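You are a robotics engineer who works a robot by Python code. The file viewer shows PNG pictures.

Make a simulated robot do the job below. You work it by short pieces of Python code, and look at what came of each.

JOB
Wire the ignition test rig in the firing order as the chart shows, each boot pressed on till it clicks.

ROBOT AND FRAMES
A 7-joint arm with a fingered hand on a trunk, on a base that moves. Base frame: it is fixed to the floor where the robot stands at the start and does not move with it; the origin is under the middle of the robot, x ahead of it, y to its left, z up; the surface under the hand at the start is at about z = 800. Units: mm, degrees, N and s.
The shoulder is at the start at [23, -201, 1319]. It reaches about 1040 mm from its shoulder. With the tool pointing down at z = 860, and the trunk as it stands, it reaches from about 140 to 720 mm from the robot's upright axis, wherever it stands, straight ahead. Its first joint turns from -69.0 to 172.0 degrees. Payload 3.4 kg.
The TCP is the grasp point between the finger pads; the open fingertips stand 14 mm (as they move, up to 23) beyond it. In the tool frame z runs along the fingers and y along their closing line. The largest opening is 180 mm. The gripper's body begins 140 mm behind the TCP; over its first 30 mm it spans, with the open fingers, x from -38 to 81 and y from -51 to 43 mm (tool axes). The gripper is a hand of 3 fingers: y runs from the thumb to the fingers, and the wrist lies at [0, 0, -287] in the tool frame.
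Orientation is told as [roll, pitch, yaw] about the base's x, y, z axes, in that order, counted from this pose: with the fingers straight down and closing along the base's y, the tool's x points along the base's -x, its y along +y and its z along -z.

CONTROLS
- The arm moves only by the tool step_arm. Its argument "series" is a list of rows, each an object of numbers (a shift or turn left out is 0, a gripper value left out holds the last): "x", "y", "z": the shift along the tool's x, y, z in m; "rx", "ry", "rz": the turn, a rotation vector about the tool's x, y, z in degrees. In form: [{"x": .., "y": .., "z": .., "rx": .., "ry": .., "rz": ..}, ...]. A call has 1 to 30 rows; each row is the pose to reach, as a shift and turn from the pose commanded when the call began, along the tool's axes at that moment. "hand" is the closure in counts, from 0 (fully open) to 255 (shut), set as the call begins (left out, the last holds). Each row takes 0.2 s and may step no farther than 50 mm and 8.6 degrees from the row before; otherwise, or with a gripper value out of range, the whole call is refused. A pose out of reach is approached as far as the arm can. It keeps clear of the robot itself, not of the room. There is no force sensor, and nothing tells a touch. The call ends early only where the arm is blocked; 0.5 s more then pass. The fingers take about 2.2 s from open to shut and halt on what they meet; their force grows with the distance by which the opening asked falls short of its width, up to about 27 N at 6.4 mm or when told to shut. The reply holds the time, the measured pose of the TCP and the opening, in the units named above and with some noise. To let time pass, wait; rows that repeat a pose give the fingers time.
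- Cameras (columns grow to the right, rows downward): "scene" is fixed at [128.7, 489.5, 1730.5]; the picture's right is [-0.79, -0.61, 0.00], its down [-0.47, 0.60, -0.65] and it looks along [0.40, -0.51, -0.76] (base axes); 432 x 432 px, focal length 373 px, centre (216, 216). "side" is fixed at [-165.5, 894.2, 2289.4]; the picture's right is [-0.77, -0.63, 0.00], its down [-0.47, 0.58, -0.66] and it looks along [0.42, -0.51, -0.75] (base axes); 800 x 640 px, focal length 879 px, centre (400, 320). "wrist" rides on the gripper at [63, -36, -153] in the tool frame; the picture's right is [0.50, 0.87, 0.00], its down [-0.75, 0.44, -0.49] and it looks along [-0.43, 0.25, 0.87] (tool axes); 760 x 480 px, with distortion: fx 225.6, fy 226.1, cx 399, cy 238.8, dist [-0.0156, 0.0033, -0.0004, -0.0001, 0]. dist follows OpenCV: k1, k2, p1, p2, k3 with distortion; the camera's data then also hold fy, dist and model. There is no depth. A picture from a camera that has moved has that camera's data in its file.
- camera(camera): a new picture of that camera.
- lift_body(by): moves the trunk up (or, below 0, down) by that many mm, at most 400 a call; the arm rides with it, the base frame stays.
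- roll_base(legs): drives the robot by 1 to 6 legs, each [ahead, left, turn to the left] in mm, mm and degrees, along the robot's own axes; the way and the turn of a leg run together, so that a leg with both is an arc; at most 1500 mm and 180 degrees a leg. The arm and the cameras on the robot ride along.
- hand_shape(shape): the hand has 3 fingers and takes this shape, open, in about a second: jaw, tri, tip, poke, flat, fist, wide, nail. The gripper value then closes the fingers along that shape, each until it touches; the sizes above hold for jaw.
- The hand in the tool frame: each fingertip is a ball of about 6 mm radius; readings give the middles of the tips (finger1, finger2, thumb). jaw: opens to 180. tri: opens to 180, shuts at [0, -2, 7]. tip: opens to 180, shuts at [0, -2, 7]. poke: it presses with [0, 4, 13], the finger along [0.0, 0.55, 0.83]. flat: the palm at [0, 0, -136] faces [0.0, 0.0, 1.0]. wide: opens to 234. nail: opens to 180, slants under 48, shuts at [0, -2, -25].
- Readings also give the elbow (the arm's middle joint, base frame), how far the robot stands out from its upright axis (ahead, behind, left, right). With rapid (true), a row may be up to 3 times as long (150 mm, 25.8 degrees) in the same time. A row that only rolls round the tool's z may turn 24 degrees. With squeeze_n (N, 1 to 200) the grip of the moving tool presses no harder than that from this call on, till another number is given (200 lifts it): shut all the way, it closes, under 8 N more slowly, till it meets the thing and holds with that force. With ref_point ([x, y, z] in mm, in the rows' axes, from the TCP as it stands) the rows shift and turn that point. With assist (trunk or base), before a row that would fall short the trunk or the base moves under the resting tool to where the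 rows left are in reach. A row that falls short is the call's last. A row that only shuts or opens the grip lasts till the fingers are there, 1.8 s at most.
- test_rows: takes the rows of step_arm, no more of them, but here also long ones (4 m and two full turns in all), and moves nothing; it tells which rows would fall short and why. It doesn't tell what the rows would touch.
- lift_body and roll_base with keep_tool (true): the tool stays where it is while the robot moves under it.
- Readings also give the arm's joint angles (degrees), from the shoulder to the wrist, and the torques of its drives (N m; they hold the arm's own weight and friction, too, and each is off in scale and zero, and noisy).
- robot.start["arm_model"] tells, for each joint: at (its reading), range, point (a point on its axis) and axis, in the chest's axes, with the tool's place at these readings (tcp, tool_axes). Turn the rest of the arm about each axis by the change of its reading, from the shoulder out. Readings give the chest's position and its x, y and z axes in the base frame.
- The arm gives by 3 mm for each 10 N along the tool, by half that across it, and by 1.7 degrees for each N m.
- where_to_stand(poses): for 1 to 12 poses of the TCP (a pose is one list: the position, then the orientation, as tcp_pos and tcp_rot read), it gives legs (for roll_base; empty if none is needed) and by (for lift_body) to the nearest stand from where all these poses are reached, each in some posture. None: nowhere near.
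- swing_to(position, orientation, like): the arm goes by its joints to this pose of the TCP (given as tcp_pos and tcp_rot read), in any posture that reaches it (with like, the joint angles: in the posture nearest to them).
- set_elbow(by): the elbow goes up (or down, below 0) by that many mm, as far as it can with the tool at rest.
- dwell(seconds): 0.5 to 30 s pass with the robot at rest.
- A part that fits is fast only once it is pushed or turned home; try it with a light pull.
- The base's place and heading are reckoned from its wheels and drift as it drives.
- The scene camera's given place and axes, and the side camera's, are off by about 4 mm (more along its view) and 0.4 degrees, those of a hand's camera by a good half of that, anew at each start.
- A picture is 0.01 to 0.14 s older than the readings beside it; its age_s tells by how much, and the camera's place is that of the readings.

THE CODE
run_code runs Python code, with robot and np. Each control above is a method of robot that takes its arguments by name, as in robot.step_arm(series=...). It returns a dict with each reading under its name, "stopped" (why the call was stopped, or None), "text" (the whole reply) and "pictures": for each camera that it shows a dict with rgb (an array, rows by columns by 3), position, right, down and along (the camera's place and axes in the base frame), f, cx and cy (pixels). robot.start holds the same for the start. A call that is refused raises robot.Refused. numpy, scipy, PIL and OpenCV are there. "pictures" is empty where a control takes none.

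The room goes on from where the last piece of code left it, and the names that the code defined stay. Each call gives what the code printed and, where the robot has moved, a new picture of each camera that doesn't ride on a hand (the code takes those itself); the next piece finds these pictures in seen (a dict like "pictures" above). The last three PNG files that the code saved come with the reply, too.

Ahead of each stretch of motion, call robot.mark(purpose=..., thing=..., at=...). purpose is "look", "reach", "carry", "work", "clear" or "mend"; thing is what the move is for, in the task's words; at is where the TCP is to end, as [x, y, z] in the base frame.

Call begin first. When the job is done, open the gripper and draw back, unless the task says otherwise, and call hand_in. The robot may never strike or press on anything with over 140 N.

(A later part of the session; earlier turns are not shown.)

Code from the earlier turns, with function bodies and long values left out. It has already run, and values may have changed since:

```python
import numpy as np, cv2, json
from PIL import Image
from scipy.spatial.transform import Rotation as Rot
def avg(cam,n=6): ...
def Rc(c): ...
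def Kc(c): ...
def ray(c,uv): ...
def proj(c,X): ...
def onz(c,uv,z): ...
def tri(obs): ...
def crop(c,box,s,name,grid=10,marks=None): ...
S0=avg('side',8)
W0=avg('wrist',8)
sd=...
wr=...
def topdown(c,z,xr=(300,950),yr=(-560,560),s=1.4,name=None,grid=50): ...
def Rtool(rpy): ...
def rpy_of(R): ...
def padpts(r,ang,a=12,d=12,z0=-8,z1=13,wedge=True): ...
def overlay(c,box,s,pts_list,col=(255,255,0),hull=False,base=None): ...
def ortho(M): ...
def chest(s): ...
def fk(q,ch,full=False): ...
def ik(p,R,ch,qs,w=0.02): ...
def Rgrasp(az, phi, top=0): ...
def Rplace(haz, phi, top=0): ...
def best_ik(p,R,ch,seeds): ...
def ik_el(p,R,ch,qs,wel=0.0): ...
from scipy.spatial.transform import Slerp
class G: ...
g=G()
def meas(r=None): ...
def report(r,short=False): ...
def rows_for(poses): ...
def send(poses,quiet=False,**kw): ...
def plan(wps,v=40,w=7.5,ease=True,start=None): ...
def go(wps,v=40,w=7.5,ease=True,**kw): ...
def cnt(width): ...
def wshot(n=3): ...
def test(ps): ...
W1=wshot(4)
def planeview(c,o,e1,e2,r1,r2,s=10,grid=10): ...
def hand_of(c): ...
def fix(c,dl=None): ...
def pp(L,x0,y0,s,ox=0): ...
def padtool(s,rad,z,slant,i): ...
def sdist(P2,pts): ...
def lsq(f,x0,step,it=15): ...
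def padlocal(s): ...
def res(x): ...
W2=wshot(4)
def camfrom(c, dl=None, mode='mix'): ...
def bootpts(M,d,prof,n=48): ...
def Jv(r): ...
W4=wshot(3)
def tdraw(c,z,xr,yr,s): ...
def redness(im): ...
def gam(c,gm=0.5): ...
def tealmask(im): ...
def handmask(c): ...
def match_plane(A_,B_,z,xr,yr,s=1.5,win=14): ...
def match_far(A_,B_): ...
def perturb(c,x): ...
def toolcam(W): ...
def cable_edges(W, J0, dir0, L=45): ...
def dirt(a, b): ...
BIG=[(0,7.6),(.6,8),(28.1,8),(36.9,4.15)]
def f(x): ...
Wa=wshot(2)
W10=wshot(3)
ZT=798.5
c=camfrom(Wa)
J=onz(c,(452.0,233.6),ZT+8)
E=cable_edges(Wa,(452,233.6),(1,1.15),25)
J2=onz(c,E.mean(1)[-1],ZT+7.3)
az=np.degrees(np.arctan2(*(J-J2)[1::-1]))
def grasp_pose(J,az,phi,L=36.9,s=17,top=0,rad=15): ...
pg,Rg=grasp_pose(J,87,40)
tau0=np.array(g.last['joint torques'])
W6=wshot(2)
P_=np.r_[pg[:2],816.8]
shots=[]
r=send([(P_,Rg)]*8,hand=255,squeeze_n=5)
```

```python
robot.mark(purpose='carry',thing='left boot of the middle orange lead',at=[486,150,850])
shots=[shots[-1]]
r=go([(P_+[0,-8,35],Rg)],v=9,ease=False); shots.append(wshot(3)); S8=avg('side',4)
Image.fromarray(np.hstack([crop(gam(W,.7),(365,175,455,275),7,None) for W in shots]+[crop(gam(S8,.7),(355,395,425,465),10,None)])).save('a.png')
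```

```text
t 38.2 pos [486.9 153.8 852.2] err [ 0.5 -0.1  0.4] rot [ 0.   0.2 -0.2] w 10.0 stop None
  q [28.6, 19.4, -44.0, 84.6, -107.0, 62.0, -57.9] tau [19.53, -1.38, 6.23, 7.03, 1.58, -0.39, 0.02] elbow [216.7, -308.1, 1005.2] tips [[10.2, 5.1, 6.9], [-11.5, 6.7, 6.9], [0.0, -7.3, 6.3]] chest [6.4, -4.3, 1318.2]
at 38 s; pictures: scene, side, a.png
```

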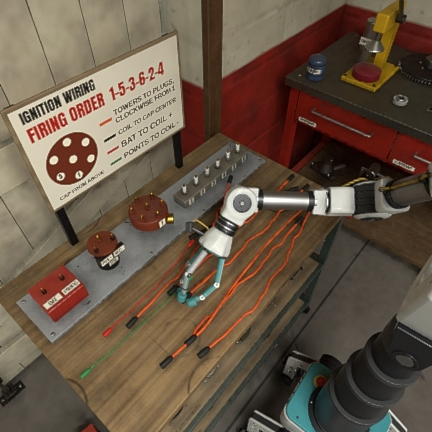

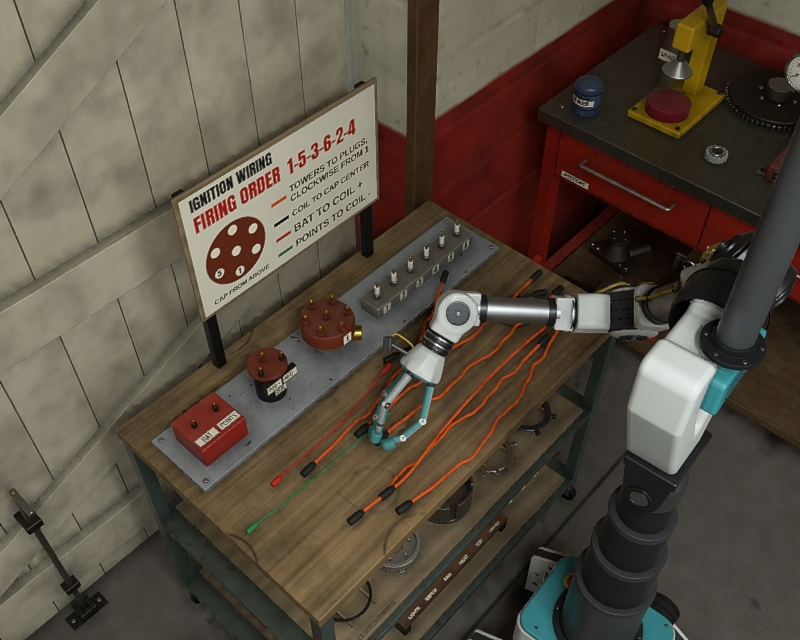

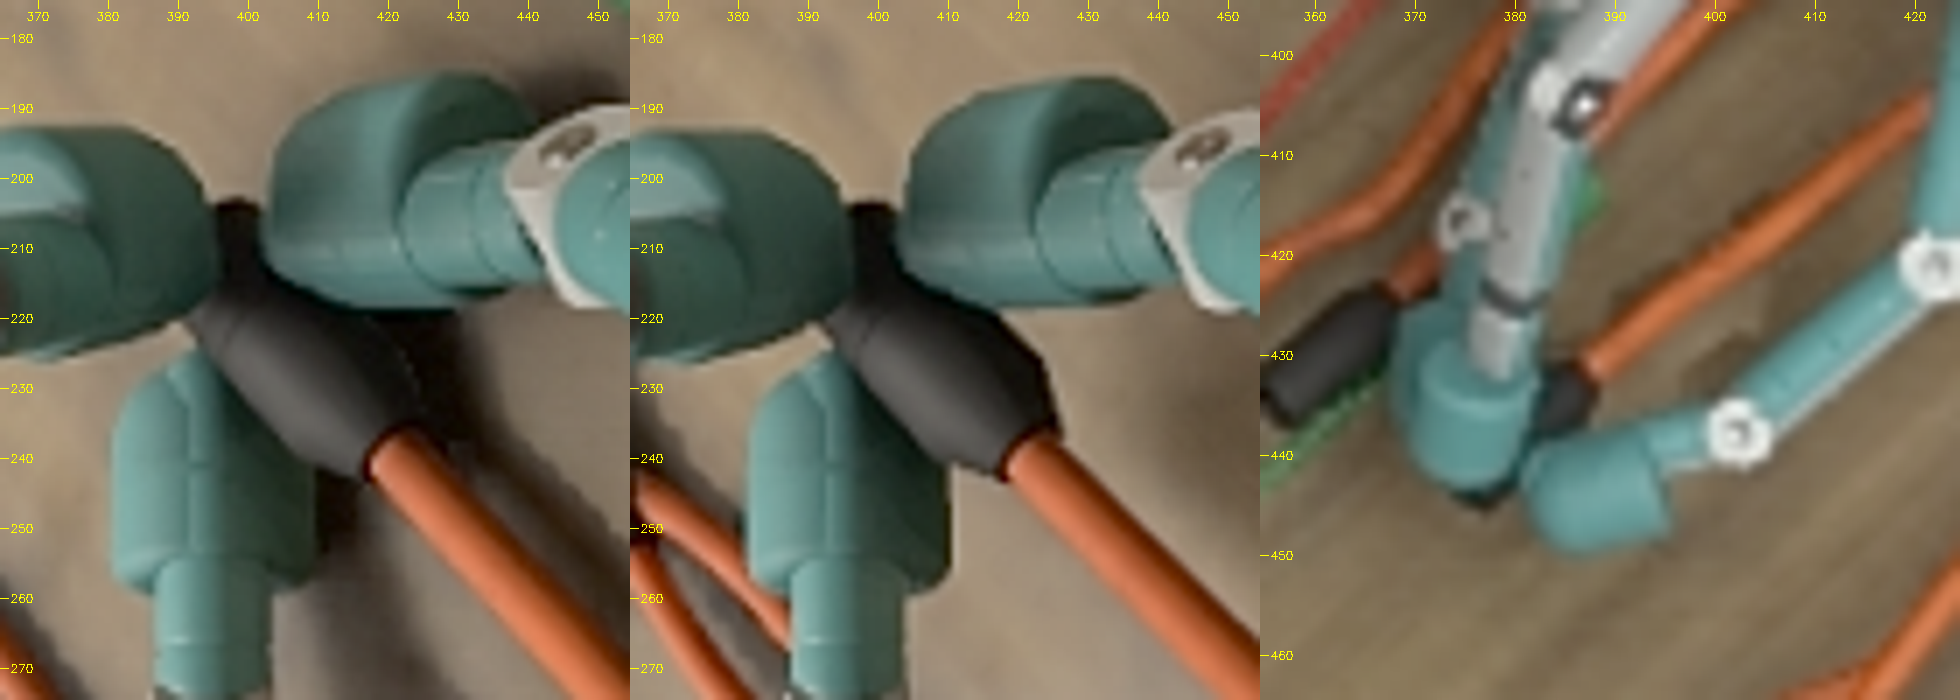

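```python
shots=[shots[-1]]
r=send([(g.p,g.R)]*5,hand=255,squeeze_n=10); shots.append(wshot(3)); S8=avg('side',4)
Image.fromarray(np.hstack([crop(gam(W,.7),(365,175,455,275),7,None) for W in shots]+[crop(gam(S8,.7),(355,395,425,465),10,None)])).save('a.png')
```

```text
t 39.2 pos [486.7 154.1 852.1] err [0.3 0.2 0.3] rot [ 0.   0.2 -0.2] w 9.3 stop None
  q [28.6, 19.4, -44.0, 84.5, -107.0, 62.0, -57.9] tau [18.85, -0.8, 6.3, 7.24, 1.44, -0.39, 0.09] elbow [216.7, -308.1, 1005.2] tips [[10.2, 5.1, 6.9], [-11.5, 6.7, 6.9], [0.3, -5.1, 4.7]] chest [6.4, -4.3, 1318.2]
at 39 s; pictures: scene, side, a.png
```

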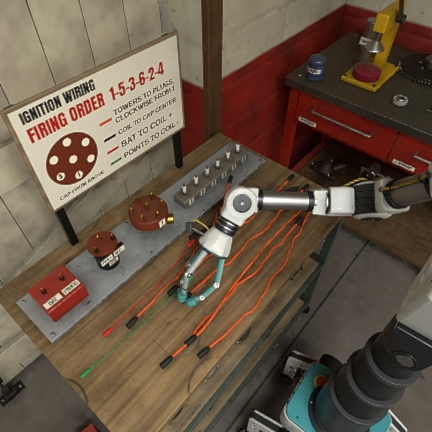

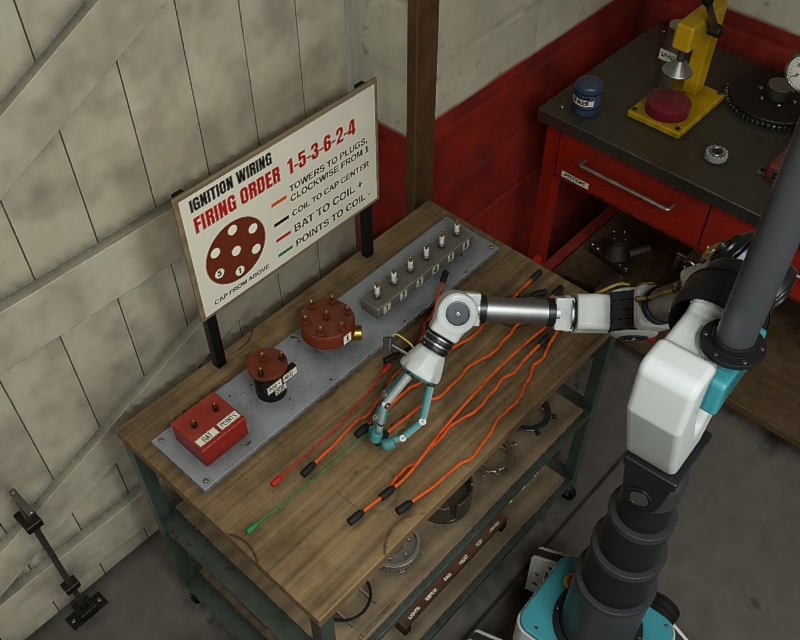

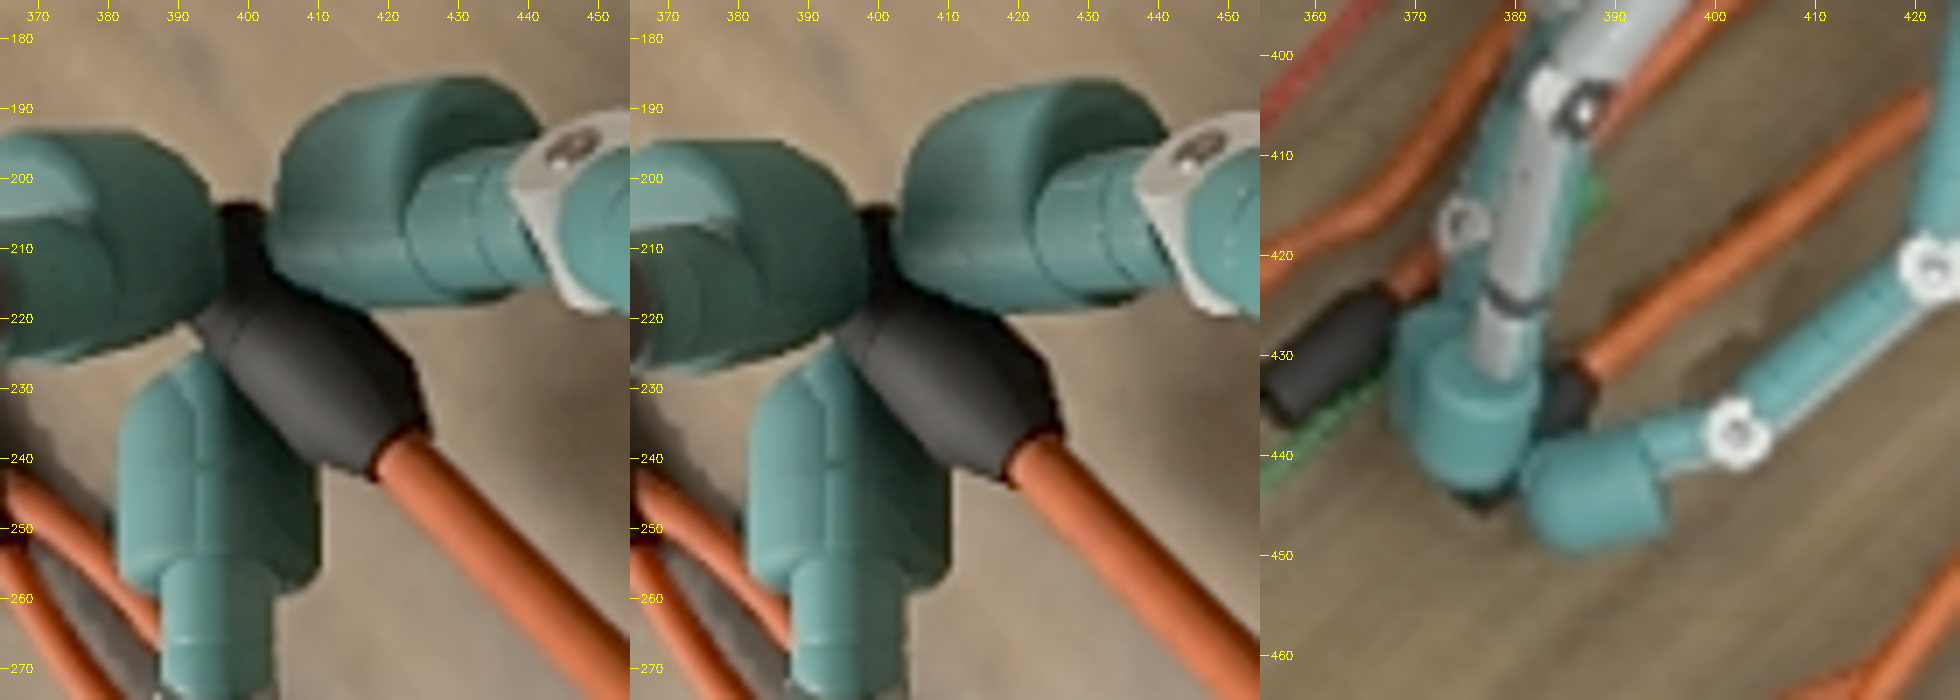

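```python
def sample(im,Pn): 
    Pn=np.asarray(Pn,np.float32); return cv2.remap(im,Pn[...,0].reshape(1,-1),Pn[...,1].reshape(1,-1),cv2.INTER_LINEAR)[0].reshape(Pn.shape[:-1]+(-1,))
def is_boot(v,kind):
    r,g_,b=v[...,0],v[...,1],v[...,2]
    if kind=='red': return (r>1.9*g_)&(r>40)
    if kind=='green': return (g_>1.3*r)&(g_>1.25*b)
    return (np.abs(r-g_)<7+.08*r)&(np.abs(r-b)<9+.15*r)&(r<105)&(g_<r+3)
def contour(c,pts,step=1.2):
    h=cv2.convexHull((proj(c,pts)*50).astype(np.float32))[:,0]/50.; cen=h.mean(0); out=[]
    h2=np.vstack([h,h[:1]]); s=np.r_[0,np.cumsum(np.linalg.norm(np.diff(h2,axis=0),axis=1))]; u=np.arange(0,s[-1],step)
    Pn=np.c_[np.interp(u,s,h2[:,0]),np.interp(u,s,h2[:,1])]; T=np.roll(Pn,-1,0)-np.roll(Pn,1,0); Nn=np.c_[T[:,1],-T[:,0]]; Nn/=np.linalg.norm(Nn,axis=1)[:,None]
    Nn*=np.sign(((Pn-cen)*Nn).sum(1))[:,None]; return Pn,Nn
def boot_edges(c,pts,kind,rng_=2.5,occl=None):
    im=c['rgb'].astype(np.float32); Pn,Nn=contour(c,pts); t=np.arange(-rng_-2,rng_+2.01,.25); V=sample(im,Pn[:,None]+t[None,:,None]*Nn[:,None]); out=[]
    for p,n,v in zip(Pn,Nn,V):
        gr=np.linalg.norm(v[4:]-v[:-4],axis=1); tt=t[2:-2]; ok=np.abs(tt)<=rng_; k=np.argmax(gr*ok)
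        if gr[k]<9 or abs(tt[k])>=rng_-.1: continue
        vi=sample(im,(p+n*(tt[k]-1.6))[None])[0]; vo=sample(im,(p+n*(tt[k]+1.6))[None])[0]
        if not is_boot(vi,kind) or (is_boot(vo,kind) and kind!='black') or (kind=='black' and is_boot(vo,kind) and vo.sum()<vi.sum()+60): continue
        w=np.clip(gr[max(k-4,0):k+5]-gr[k]*.6,0,None); e=p+n*(w@tt[max(k-4,0):k+5]/w.sum())
        teal=(vo[1]>vo[0]+4) and (vo[2]>vo[0])
        if occl is not None and occl(e,teal): continue
        out.append(e)
    return np.array(out)
def cable_line(c,a,b,wpx,L=16,s0=5):
    im=c['rgb'].astype(np.float32); d=(b-a)/np.linalg.norm(b-a); n=np.array([-d[1],d[0]]); out=[]
    for s in np.arange(s0,s0+L,2.):
        t=np.arange(-wpx/2-4,wpx/2+4,.2); v=sample(im,a+d*s+t[:,None]*n); ch_=v/(v.sum(1,keepdims=True)+25); gr=np.linalg.norm(ch_[4:]-ch_[:-4],axis=1)+np.linalg.norm(v[4:]-v[:-4],axis=1)/600; tt=t[2:-2]
        e=[]
        for sg in(-1,1):
            k=np.argmax(gr*(np.abs(tt-sg*wpx/2)<3)); sl=slice(max(k-5,0),k+6); w=np.clip(gr[sl]-gr[k]*.6,0,None); e.append(w@tt[sl]/w.sum())
        if abs(e[1]-e[0]-wpx)<1.8: out.append(a+d*s+n*np.mean(e))
    return np.array(out).reshape(-1,2)
SMALL=[(0,5.8),(.5,6.1),(21,6.1),(28,2.5)]
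def fit_hand(W,x0,kind='black',prof=None,xc=None,name='a.png',rc=3.5,wc=.5):
    prof=prof or BIG; c=toolcam(W); x=np.array(x0,float); L=prof[-1][0]; tp=np.array(g.last['fingertips']); xc=(tp[0,0]+tp[1,0])/2*.6 if xc is None else xc
    for it,rg in enumerate((3,2,1.5)):
        M,d=x[:3],dirt(x[3],x[4]); a=proj(c,M-d*L); b=proj(c,M-d*(L+15)); u=(b-a)/np.linalg.norm(b-a)
        def occl(e,teal): return (teal and (e[1]<222 or e[0]>412 or (e-a)@[u[1],-u[0]]>0)) or ((e-a)@u>-1.5 and abs((e-a)@[u[1],-u[0]])<rc*1.7)
        Ee=boot_edges(c,bootpts(M,d,prof),kind,rg,occl); Cl=cable_line(c,a,b,2*rc*225.6/np.linalg.norm(M-d*(L+8)-c['position']))
        def f(x):
            M,d=x[:3],dirt(x[3],x[4]); a=proj(c,M-d*L); b=proj(c,M-d*(L+15)); u=(b-a)/np.linalg.norm(b-a); n=np.array([-u[1],u[0]])
            r=sdist(proj(c,bootpts(M,d,prof)),Ee); r=np.sign(r)*np.sqrt(np.log1p((r/.5)**2))*.5
            return np.r_[r,(Cl-a)@n*wc,x[4]*.25,((M-d*L*.42)[0]-xc)*2.5]
        x,r_=lsq(f,x,np.array([.1,.1,.1,.3,.3]),10)
    M,d=x[:3],dirt(x[3],x[4]); print('mouth',M.round(2),'pitch,yaw',x[3:].round(1),'n',len(Ee),len(Cl),'rms',np.sqrt(np.mean(r_**2)).round(2))
    print('   tips s,dist',[(round(float(-(t_-M)@d),1),round(float(np.linalg.norm(np.cross(t_-M,d))),1)) for t_ in tp])
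    im=crop(gam(c,.7),(370,185,450,265),9,None,marks=np.vstack([Ee,Cl])); im=overlay(c,(370,185,450,265),9,[bootpts(M,d,prof)],hull=True,base=im)
    if name: Image.fromarray(im).save(name)
    g.bx=x; g.M=M; g.d=d; return im
fit_hand(shots[-1],[0,-3,19.5,42,0]);
```

```text
mouth [-1.06  0.88 19.56] pitch,yaw [33.6 -2. ] n 41 8 rms 0.21
   tips s,dist [(13.3, 11.4), (13.4, 11.1), (9.1, 13.2)]
at 39 s; pictures: a.png
```

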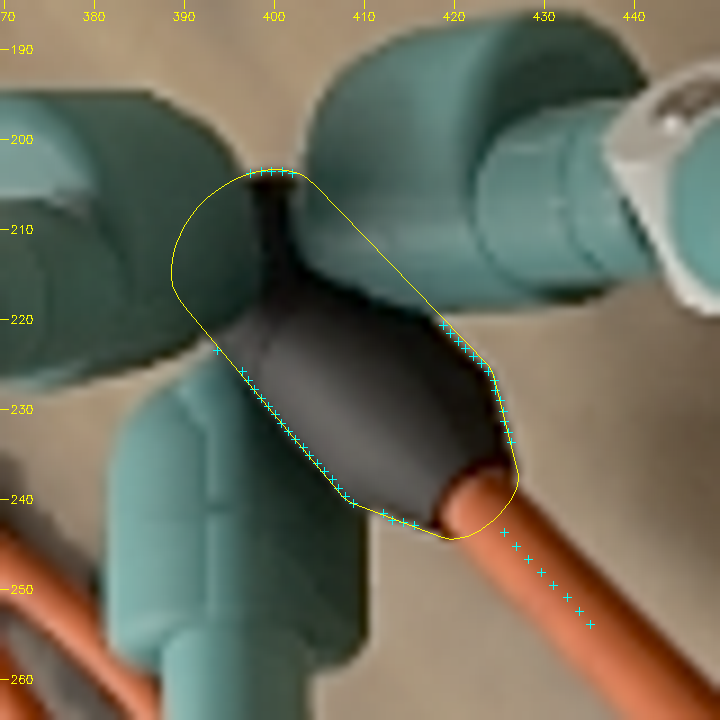

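```python
views=[(Wa,(486,178,87)),(W6,(486,178,87)),(W4,(487,177,87)),(W1,(543,166,88)),(W2,(543,166,88)),(W1,(567,305,89)),(W1,(421,327,83))]
def prof_of(p): return [(0,p[0]-.4),(.6,p[0]),(p[1],p[0]),(p[2],p[3])]
def dirw(az,el=0): 
    az,el=np.radians(az),np.radians(el); return np.array([np.cos(az)*np.cos(el),np.sin(az)*np.cos(el),np.sin(el)])
cams=[camfrom(W) for W,_ in views]; X=np.r_[8,27.5,36,4.2,np.concatenate([np.array(v,float) for _,v in views])]
def Md(X,i): return np.r_[X[4+3*i:6+3*i],ZT+X[0]],dirw(X[6+3*i])
for rg in(4,2.5,1.5):
    ED=[]
    for i,c in enumerate(cams):
        M,d=Md(X,i); a=proj(c,M-d*X[2]); b=proj(c,M-d*(X[2]+15)); u=(b-a)/np.linalg.norm(b-a); k=225/np.linalg.norm(M-c['position'])
        ED.append(boot_edges(c,bootpts(M,d,prof_of(X)),'black',rg,lambda e,t:t or ((e-a)@u>-1.5*k and abs((e-a)@[u[1],-u[0]])<4.5*k)))
    def f(X):
        out=[]
        for i,c in enumerate(cams):
            M,d=Md(X,i); r=sdist(proj(c,bootpts(M,d,prof_of(X),32)),ED[i]); out.append(np.sign(r)*np.sqrt(np.log1p((r/.4)**2))*.4)
        for i,uv in((0,(452.0,233.6)),(4,(488.1,177.8))):
            M,d=Md(X,i); out.append(proj(cams[i],M-d*X[2])-uv)
        return np.concatenate(out)
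    X,r_=lsq(f,X,np.r_[.05,.1,.1,.05,[.1,.1,.3]*len(views)],8)
print(X.round(2),[len(e) for e in ED])
ims=[]
for i,c in enumerate(cams):
    M,d=Md(X,i); q=proj(c,M-d*18); box=(q[0]-25,q[1]-25,q[0]+25,q[1]+25); box=[int(v) for v in box]; box[2]=box[0]+50; box[3]=box[1]+50
    ims.append(overlay(c,box,8,[bootpts(M,d,prof_of(X))],hull=True,base=crop(gam(c,.7),box,8,None,marks=ED[i])))
ims.append(ims[0]*0)
Image.fromarray(np.vstack([np.hstack(ims[:4]),np.hstack(ims[4:])])).save('a.png')
```

```text
[  7.94  26.78  35.27   4.54 488.74 177.5   84.5  489.23 176.22  85.16
 488.17 175.01  87.09 540.94 163.08  89.09 542.86 164.29  88.12 562.92
 299.42  91.4  423.43 319.42  81.55] [50, 44, 44, 26, 29, 31, 28]
at 39 s; pictures: a.png
```

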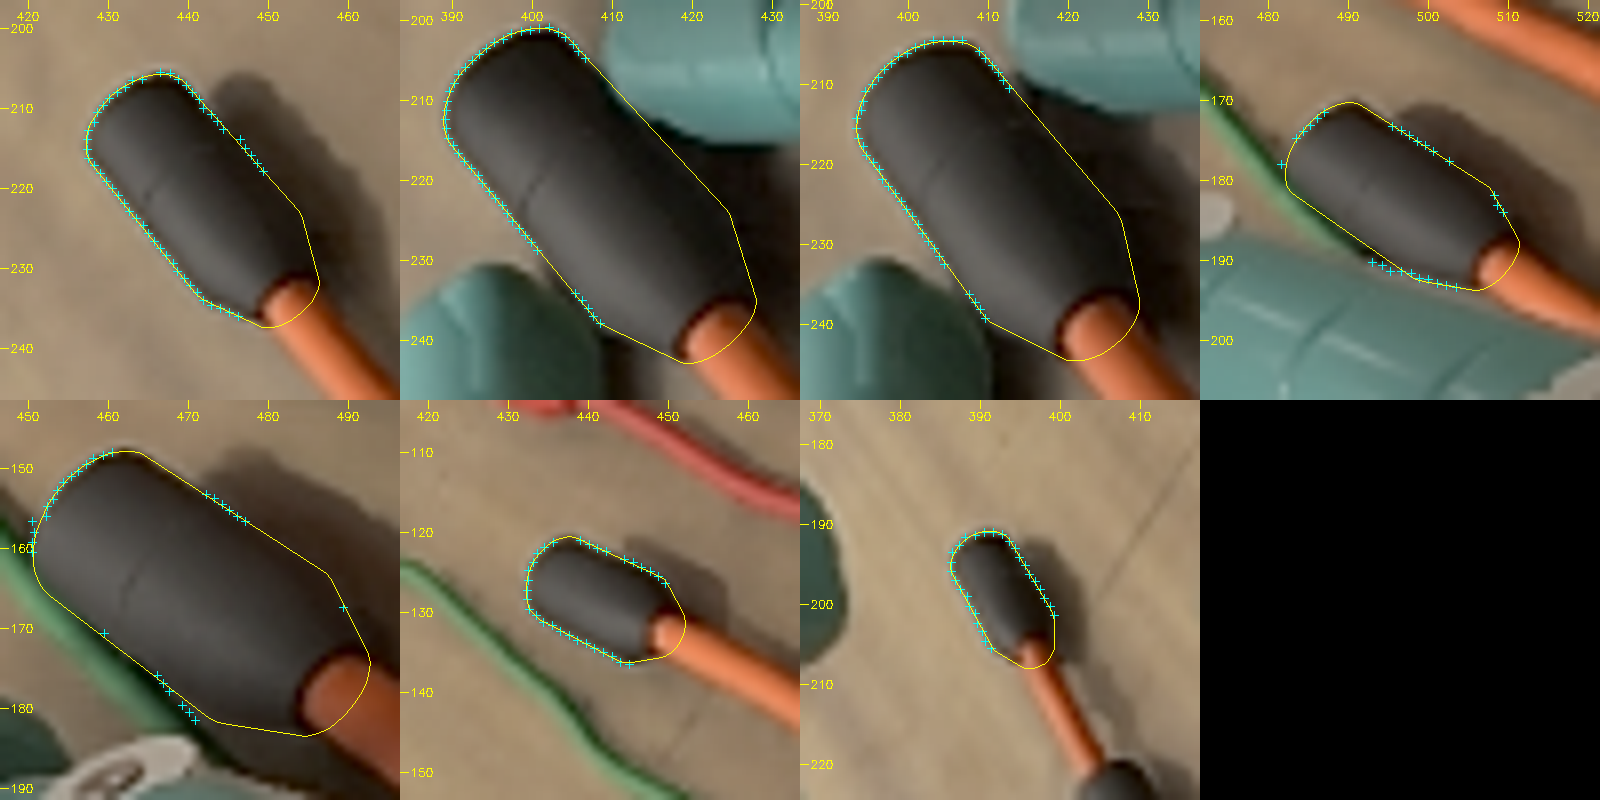

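```python
BIG=[(0,7.55),(.6,7.95),(26.8,7.95),(35.3,4.4)]
fit_hand(shots[-1],[0,0,19.5,38,0]);
TM={k:tri([(S0,sd[k]),(W0,wr[k])])[0] for k in wr}
for k in('T6','T2','T4'): TM[k]=onz(S0,sd[k],912.8)+(TM['CC']-onz(S0,sd['CC'],912.8))
TM['P6']=TM['P5']*2-TM['P4']
def Rins(haz,d=None):
    # tool orientation with the boot's axis straight down and the tool pointing to azimuth haz
    d=g.d if d is None else d; h=np.array([0,0,1.])-d*d[2]; h/=np.linalg.norm(h)
    H=np.array([np.cos(np.radians(haz)),np.sin(np.radians(haz)),0]); D=np.array([0,0,-1.])
    return np.array([D,H,np.cross(D,H)]).T@np.array([d,h,np.cross(d,h)])
def at_mouth(Pm,R): return (np.array(Pm,float)-R@g.M,R)
qn=np.array(g.last['joint angles']); chn=chest(g.last)
for T_,haz in(('T2',45),('T2',20),('T2',0),('T2',-20),('T6',30),('T6',-30),('T4',45),('T1',0)):
    R=Rins(haz); p,_=at_mouth(TM[T_]-[0,0,15],R); path=plan([(g.p+[60,-30,150],g.R),(p+[-30,0,110],R),(p,R)]); q=qn.copy()
    for a,b in path: q,e=ik(a,b,chn,q)
    print(T_,haz,TM[T_].round(),round(e,1),q.round(),fk(q,chn,True)[2][3].round())
```

```text
mouth [-0.53  0.34 18.18] pitch,yaw [37.5 -0.3] n 42 8 rms 0.16
   tips s,dist [(11.9, 11.1), (12.8, 11.2), (7.4, 12.5)]
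T2 45 [771. -16. 913.] 44.2 [  92.   26. -121.   71.  -90.   22. -170.] [ 381. -346. 1309.]
T2 20 [771. -16. 913.] 0.0 [  63.   25.  -66.   71. -132.   57. -155.] [ 348. -337. 1162.]
T2 0 [771. -16. 913.] 0.0 [  68.   20.  -74.   71. -142.   66. -125.] [ 371. -300. 1184.]
T2 -20 [771. -16. 913.] 0.0 [  72.   11.  -79.   62. -145.   76. -104.] [ 390. -239. 1203.]
T6 30 [797.  23. 913.] 0.0 [  72.   21.  -81.   58. -112.   45. -170.] [ 376. -307. 1204.]
T6 -30 [797.  23. 913.] 0.0 [  75.   -5.  -80.   38. -145.   75. -101.] [ 392. -134. 1223.]
T4 45 [724. -12. 913.] 24.2 [  93.   30. -122.   77.  -90.   22. -170.] [ 372. -366. 1317.]
T1 0 [705.  28. 913.] 0.0 [  68.   19.  -79.   83. -145.   74. -113.] [ 372. -297. 1183.]
at 39 s; pictures: a.png
```

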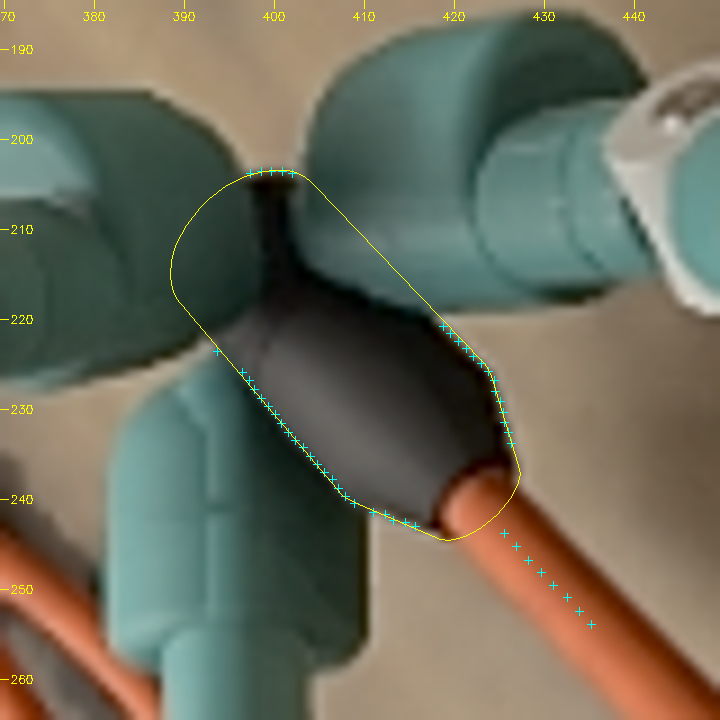

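```python
R1=Rins(5); p1,_=at_mouth([700,-5,1010],R1)
sl=Slerp([0,1],Rot.from_matrix([g.R,R1]))
wps=[(g.p+[15,-25,60],sl(0.08).as_matrix()),(np.array([590,50,1000.]),sl(0.55).as_matrix()),(p1,R1)]
ps=plan(wps); print(len(ps)); t=test(ps)
if 'every row' in t['text']:
    robot.mark(purpose='carry',thing='orange lead boot to the distributor cap',at=[float(v) for v in p1])
    send(ps); W11=wshot(4); Image.fromarray(W11['rgb']).resize((1520,960),Image.BICUBIC).save('b.png'); fit_hand(W11,g.bx)
```

```text
19
every row is in reach
fingertips at the last pose, as now bent (base frame): [[697.0, 7.0, 1023.0], [699.0, -16.0, 1023.0], [688.0, -5.0, 1018.0]]
t 43.6 pos [ 689.4   -6.  1023.9] err [ 0.7 -0.5 -0.3] rot [0.  0.1 0. ] w 0.2 stop None
  q [73.6, 26.4, -71.1, 92.5, -136.2, 80.6, -123.0] tau [26.12, 0.04, 9.77, 3.66, 0.65, -0.4, 0.05] elbow [370.5, -343.9, 1226.0] tips [[3.5, 3.2, 7.7], [-4.7, 2.7, 7.9], [-0.8, -2.9, 6.4]] chest [7.3, -3.9, 1320.0]
mouth [ -0.36 -21.54 -19.02] pitch,yaw [94.9  0. ] n 1 2 rms 0.0
   tips s,dist [(26.9, 24.8), (26.5, 25.1), (20.8, 23.7)]
at 44 s; pictures: scene, side, b.png, a.png
```

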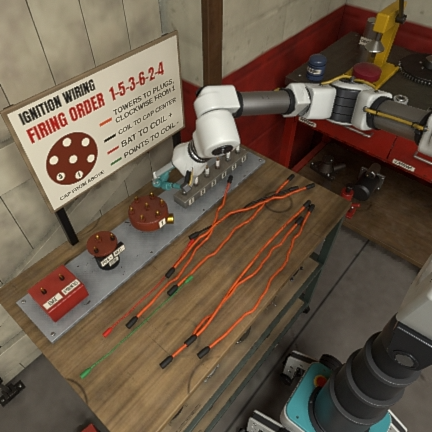

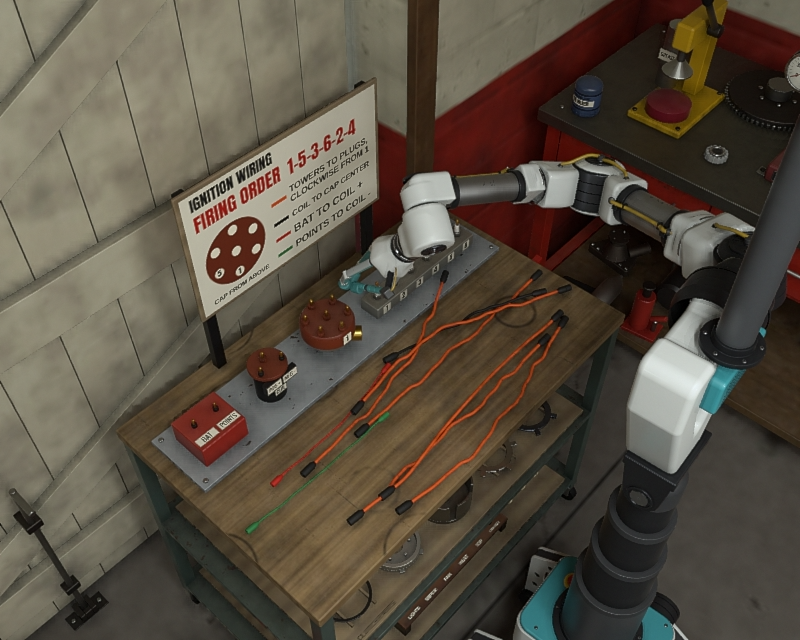

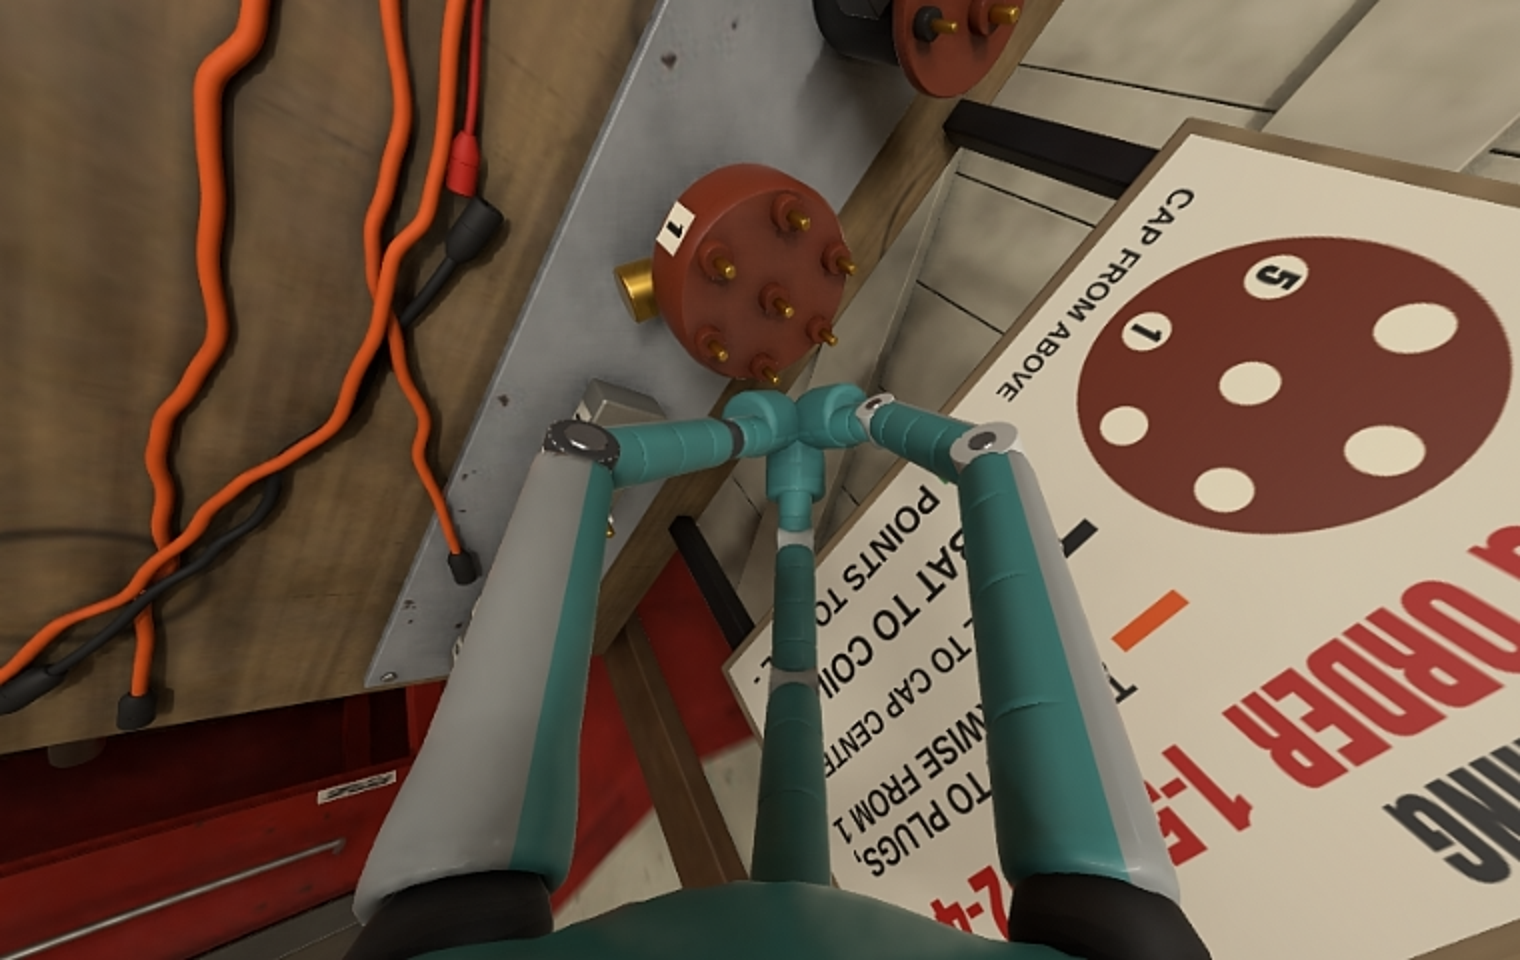

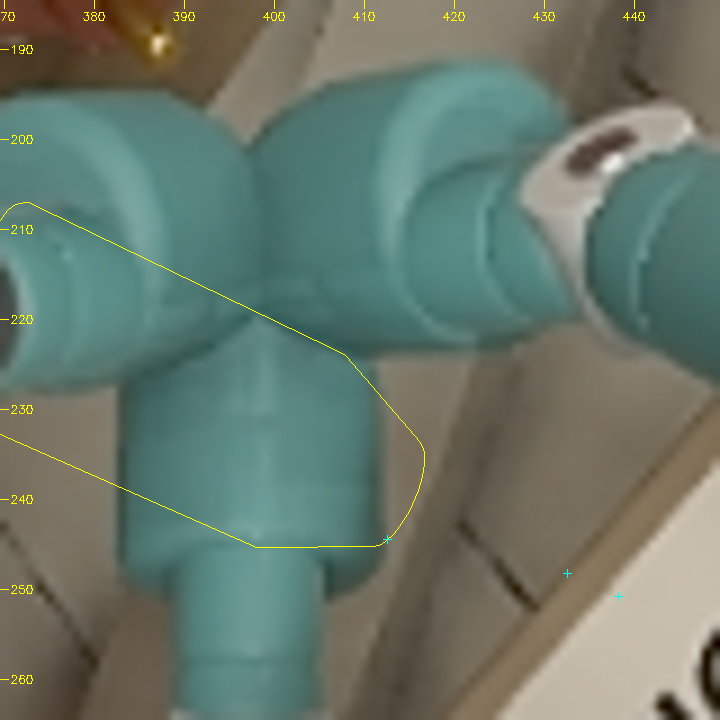

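```python
S11=avg('side',6); C11=avg('scene',6)
topdown(S11,805,(330,700),(-500,400),1.8,name='a.png')
crop(W11,(330,85,440,200),12,'b.png')
crop(S11,(320,340,440,450),10,'c.png')
```

```text
at 44 s; pictures: a.png, b.png, c.png
```

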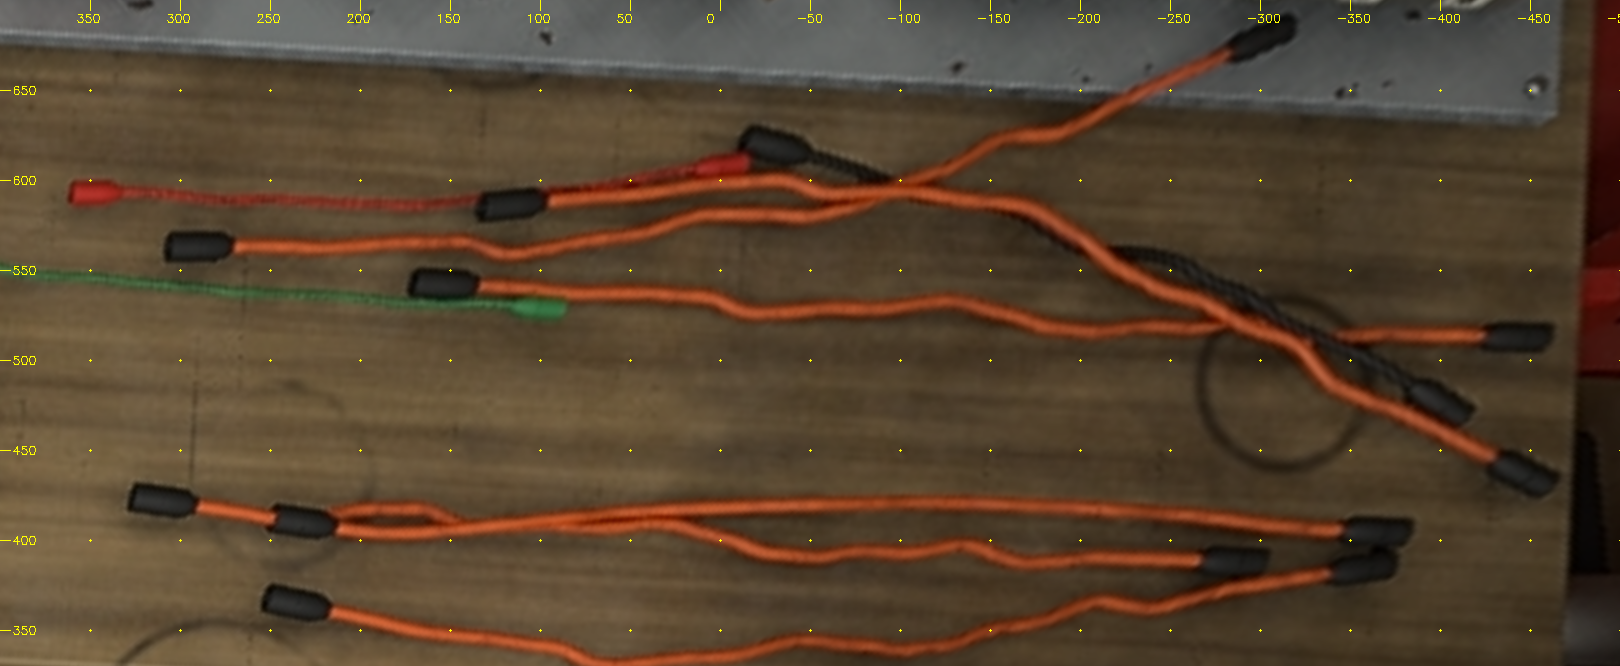

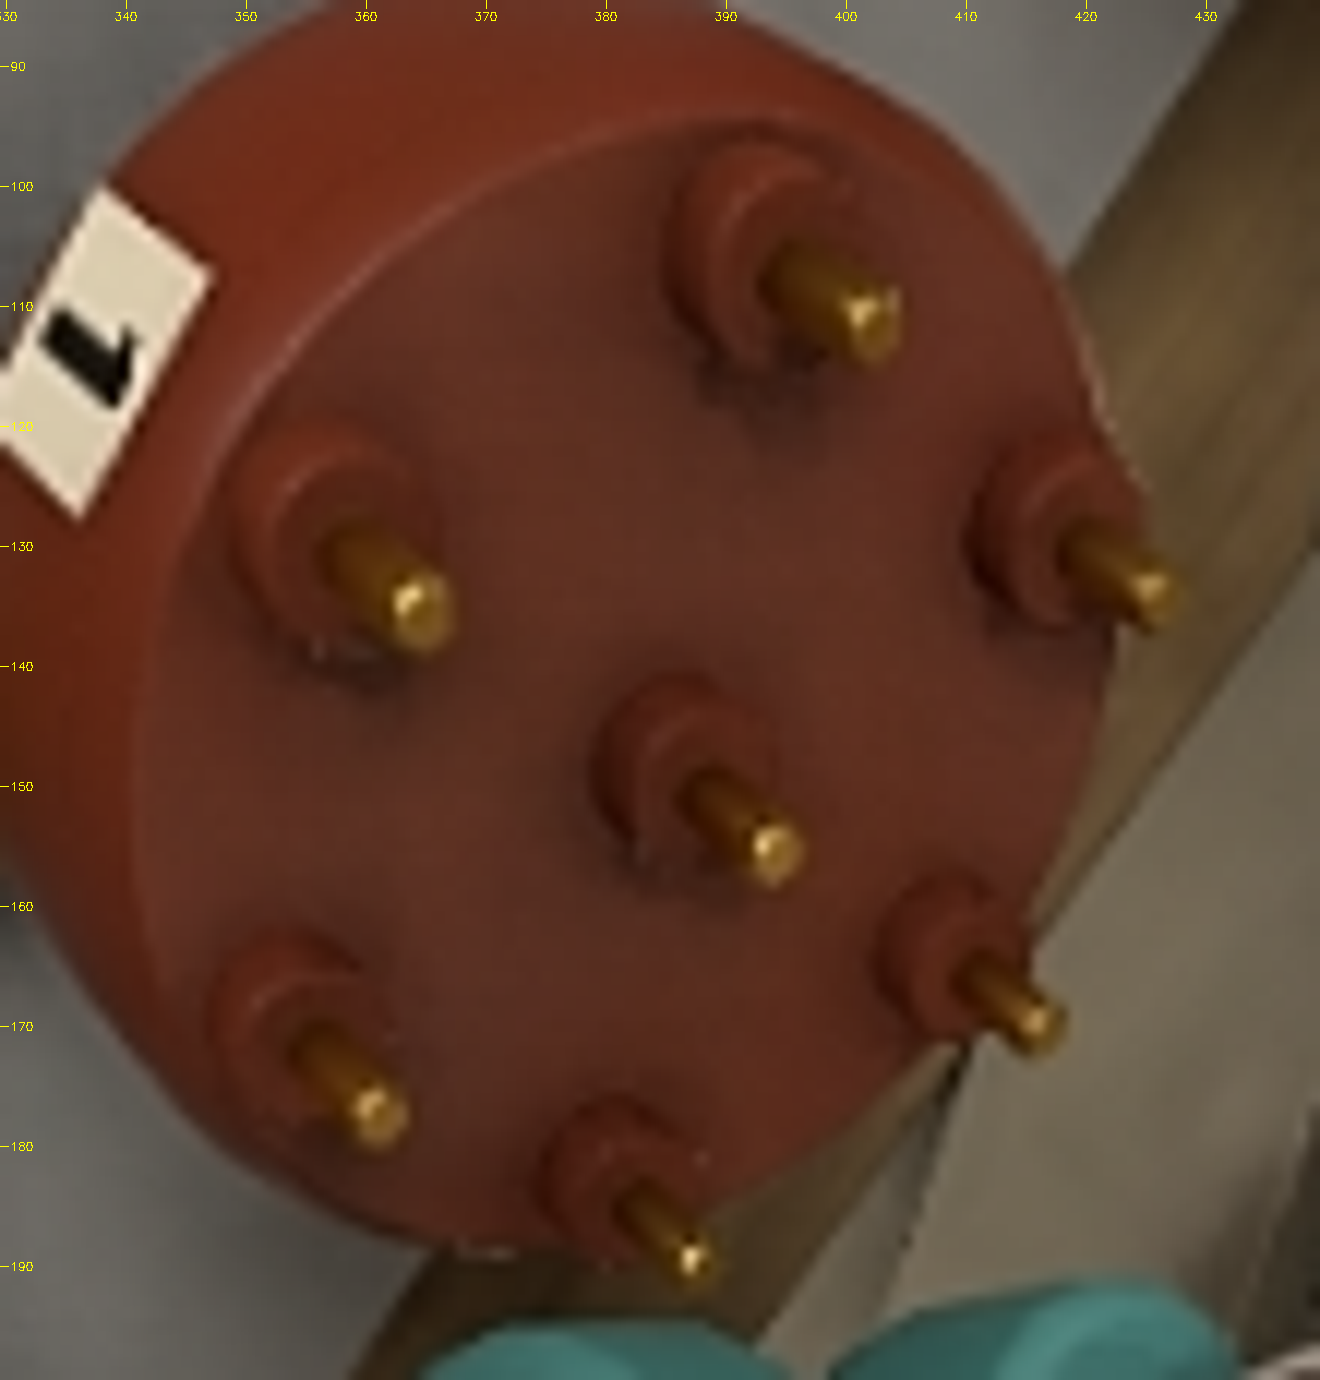

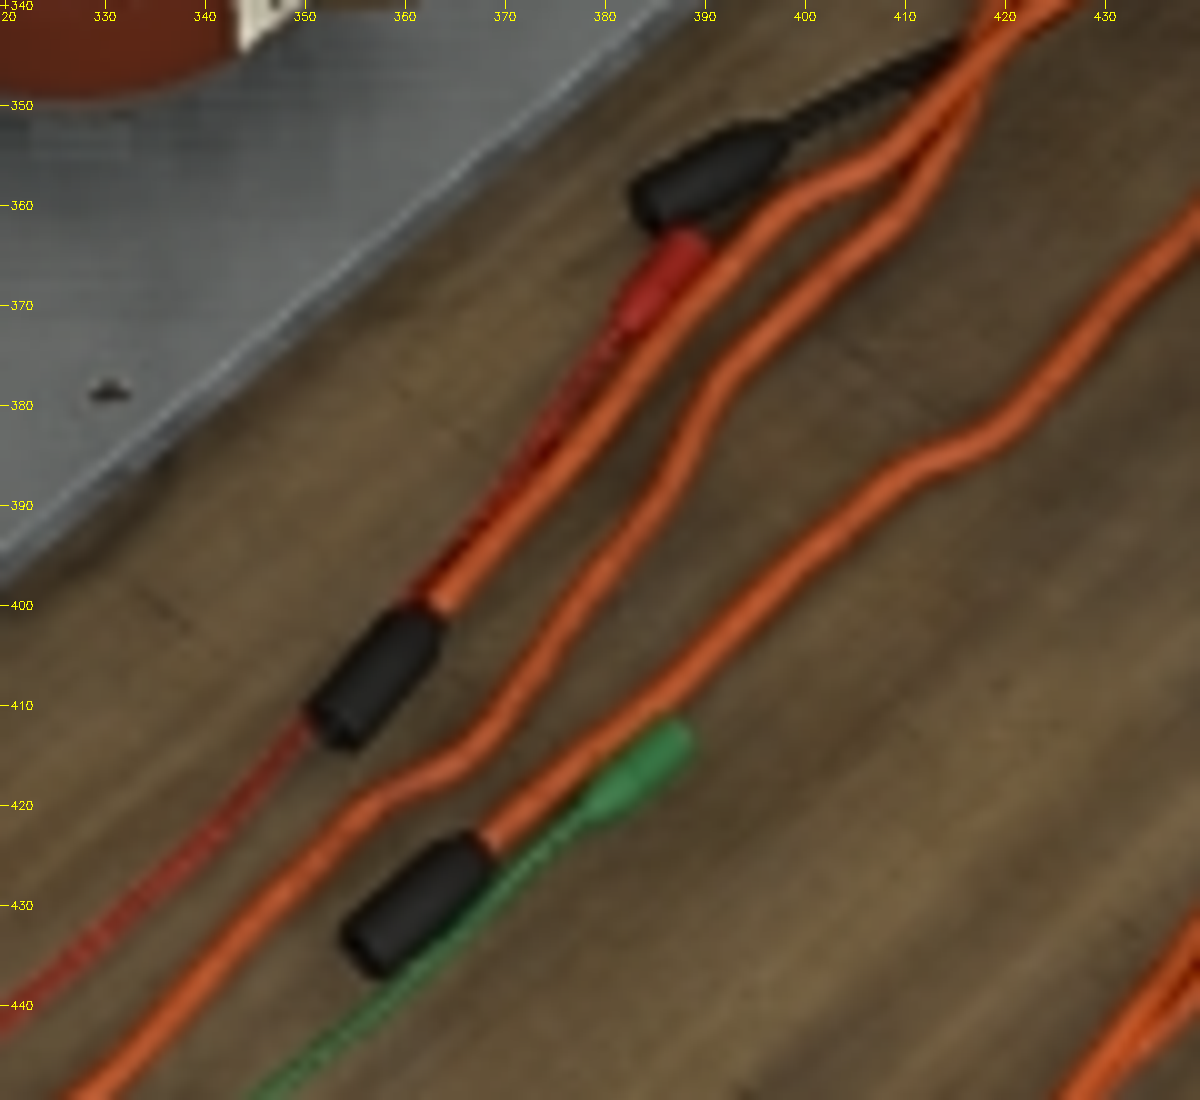

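```python
Rg=Rgrasp(95,35); ph=np.array([590,95,858.])
sl=Slerp([0,1],Rot.from_matrix([g.R,Rg]))
ps=plan([(np.array([625,45,965.]),sl(0.65).as_matrix()),(np.array([595,80,900.]),Rg),(ph,Rg)]); t=test(ps)
if 'every row' in t['text']:
    robot.mark(purpose='mend',thing='dropped boot of the orange lead',at=[587,115,818])
    send(ps,hand=cnt(30)); W12=wshot(4); crop(gam(W12,.7),(350,150,530,290),8,'a.png')
```

```text
every row is in reach
fingertips at the last pose, as now bent (base frame): [[594.0, 101.0, 851.0], [586.0, 100.0, 851.0], [590.0, 103.0, 857.0]]
t 48.1 pos [590.1  96.6 856.3] err [ 0.1  1.6 -1.7] rot [ 0.3 -0.1  0.1] w 30.7 stop None
  q [40.0, 14.9, -39.6, 54.5, -89.9, 72.5, -87.6] tau [25.01, -0.46, 5.53, 6.84, 1.37, -0.25, 0.05] elbow [282.9, -281.1, 1044.1] tips [[19.8, 11.1, 7.0], [-19.5, 10.3, 7.0], [0.3, -21.5, 7.2]] chest [6.8, -4.9, 1318.5]
at 48 s; pictures: scene, side, a.png
```

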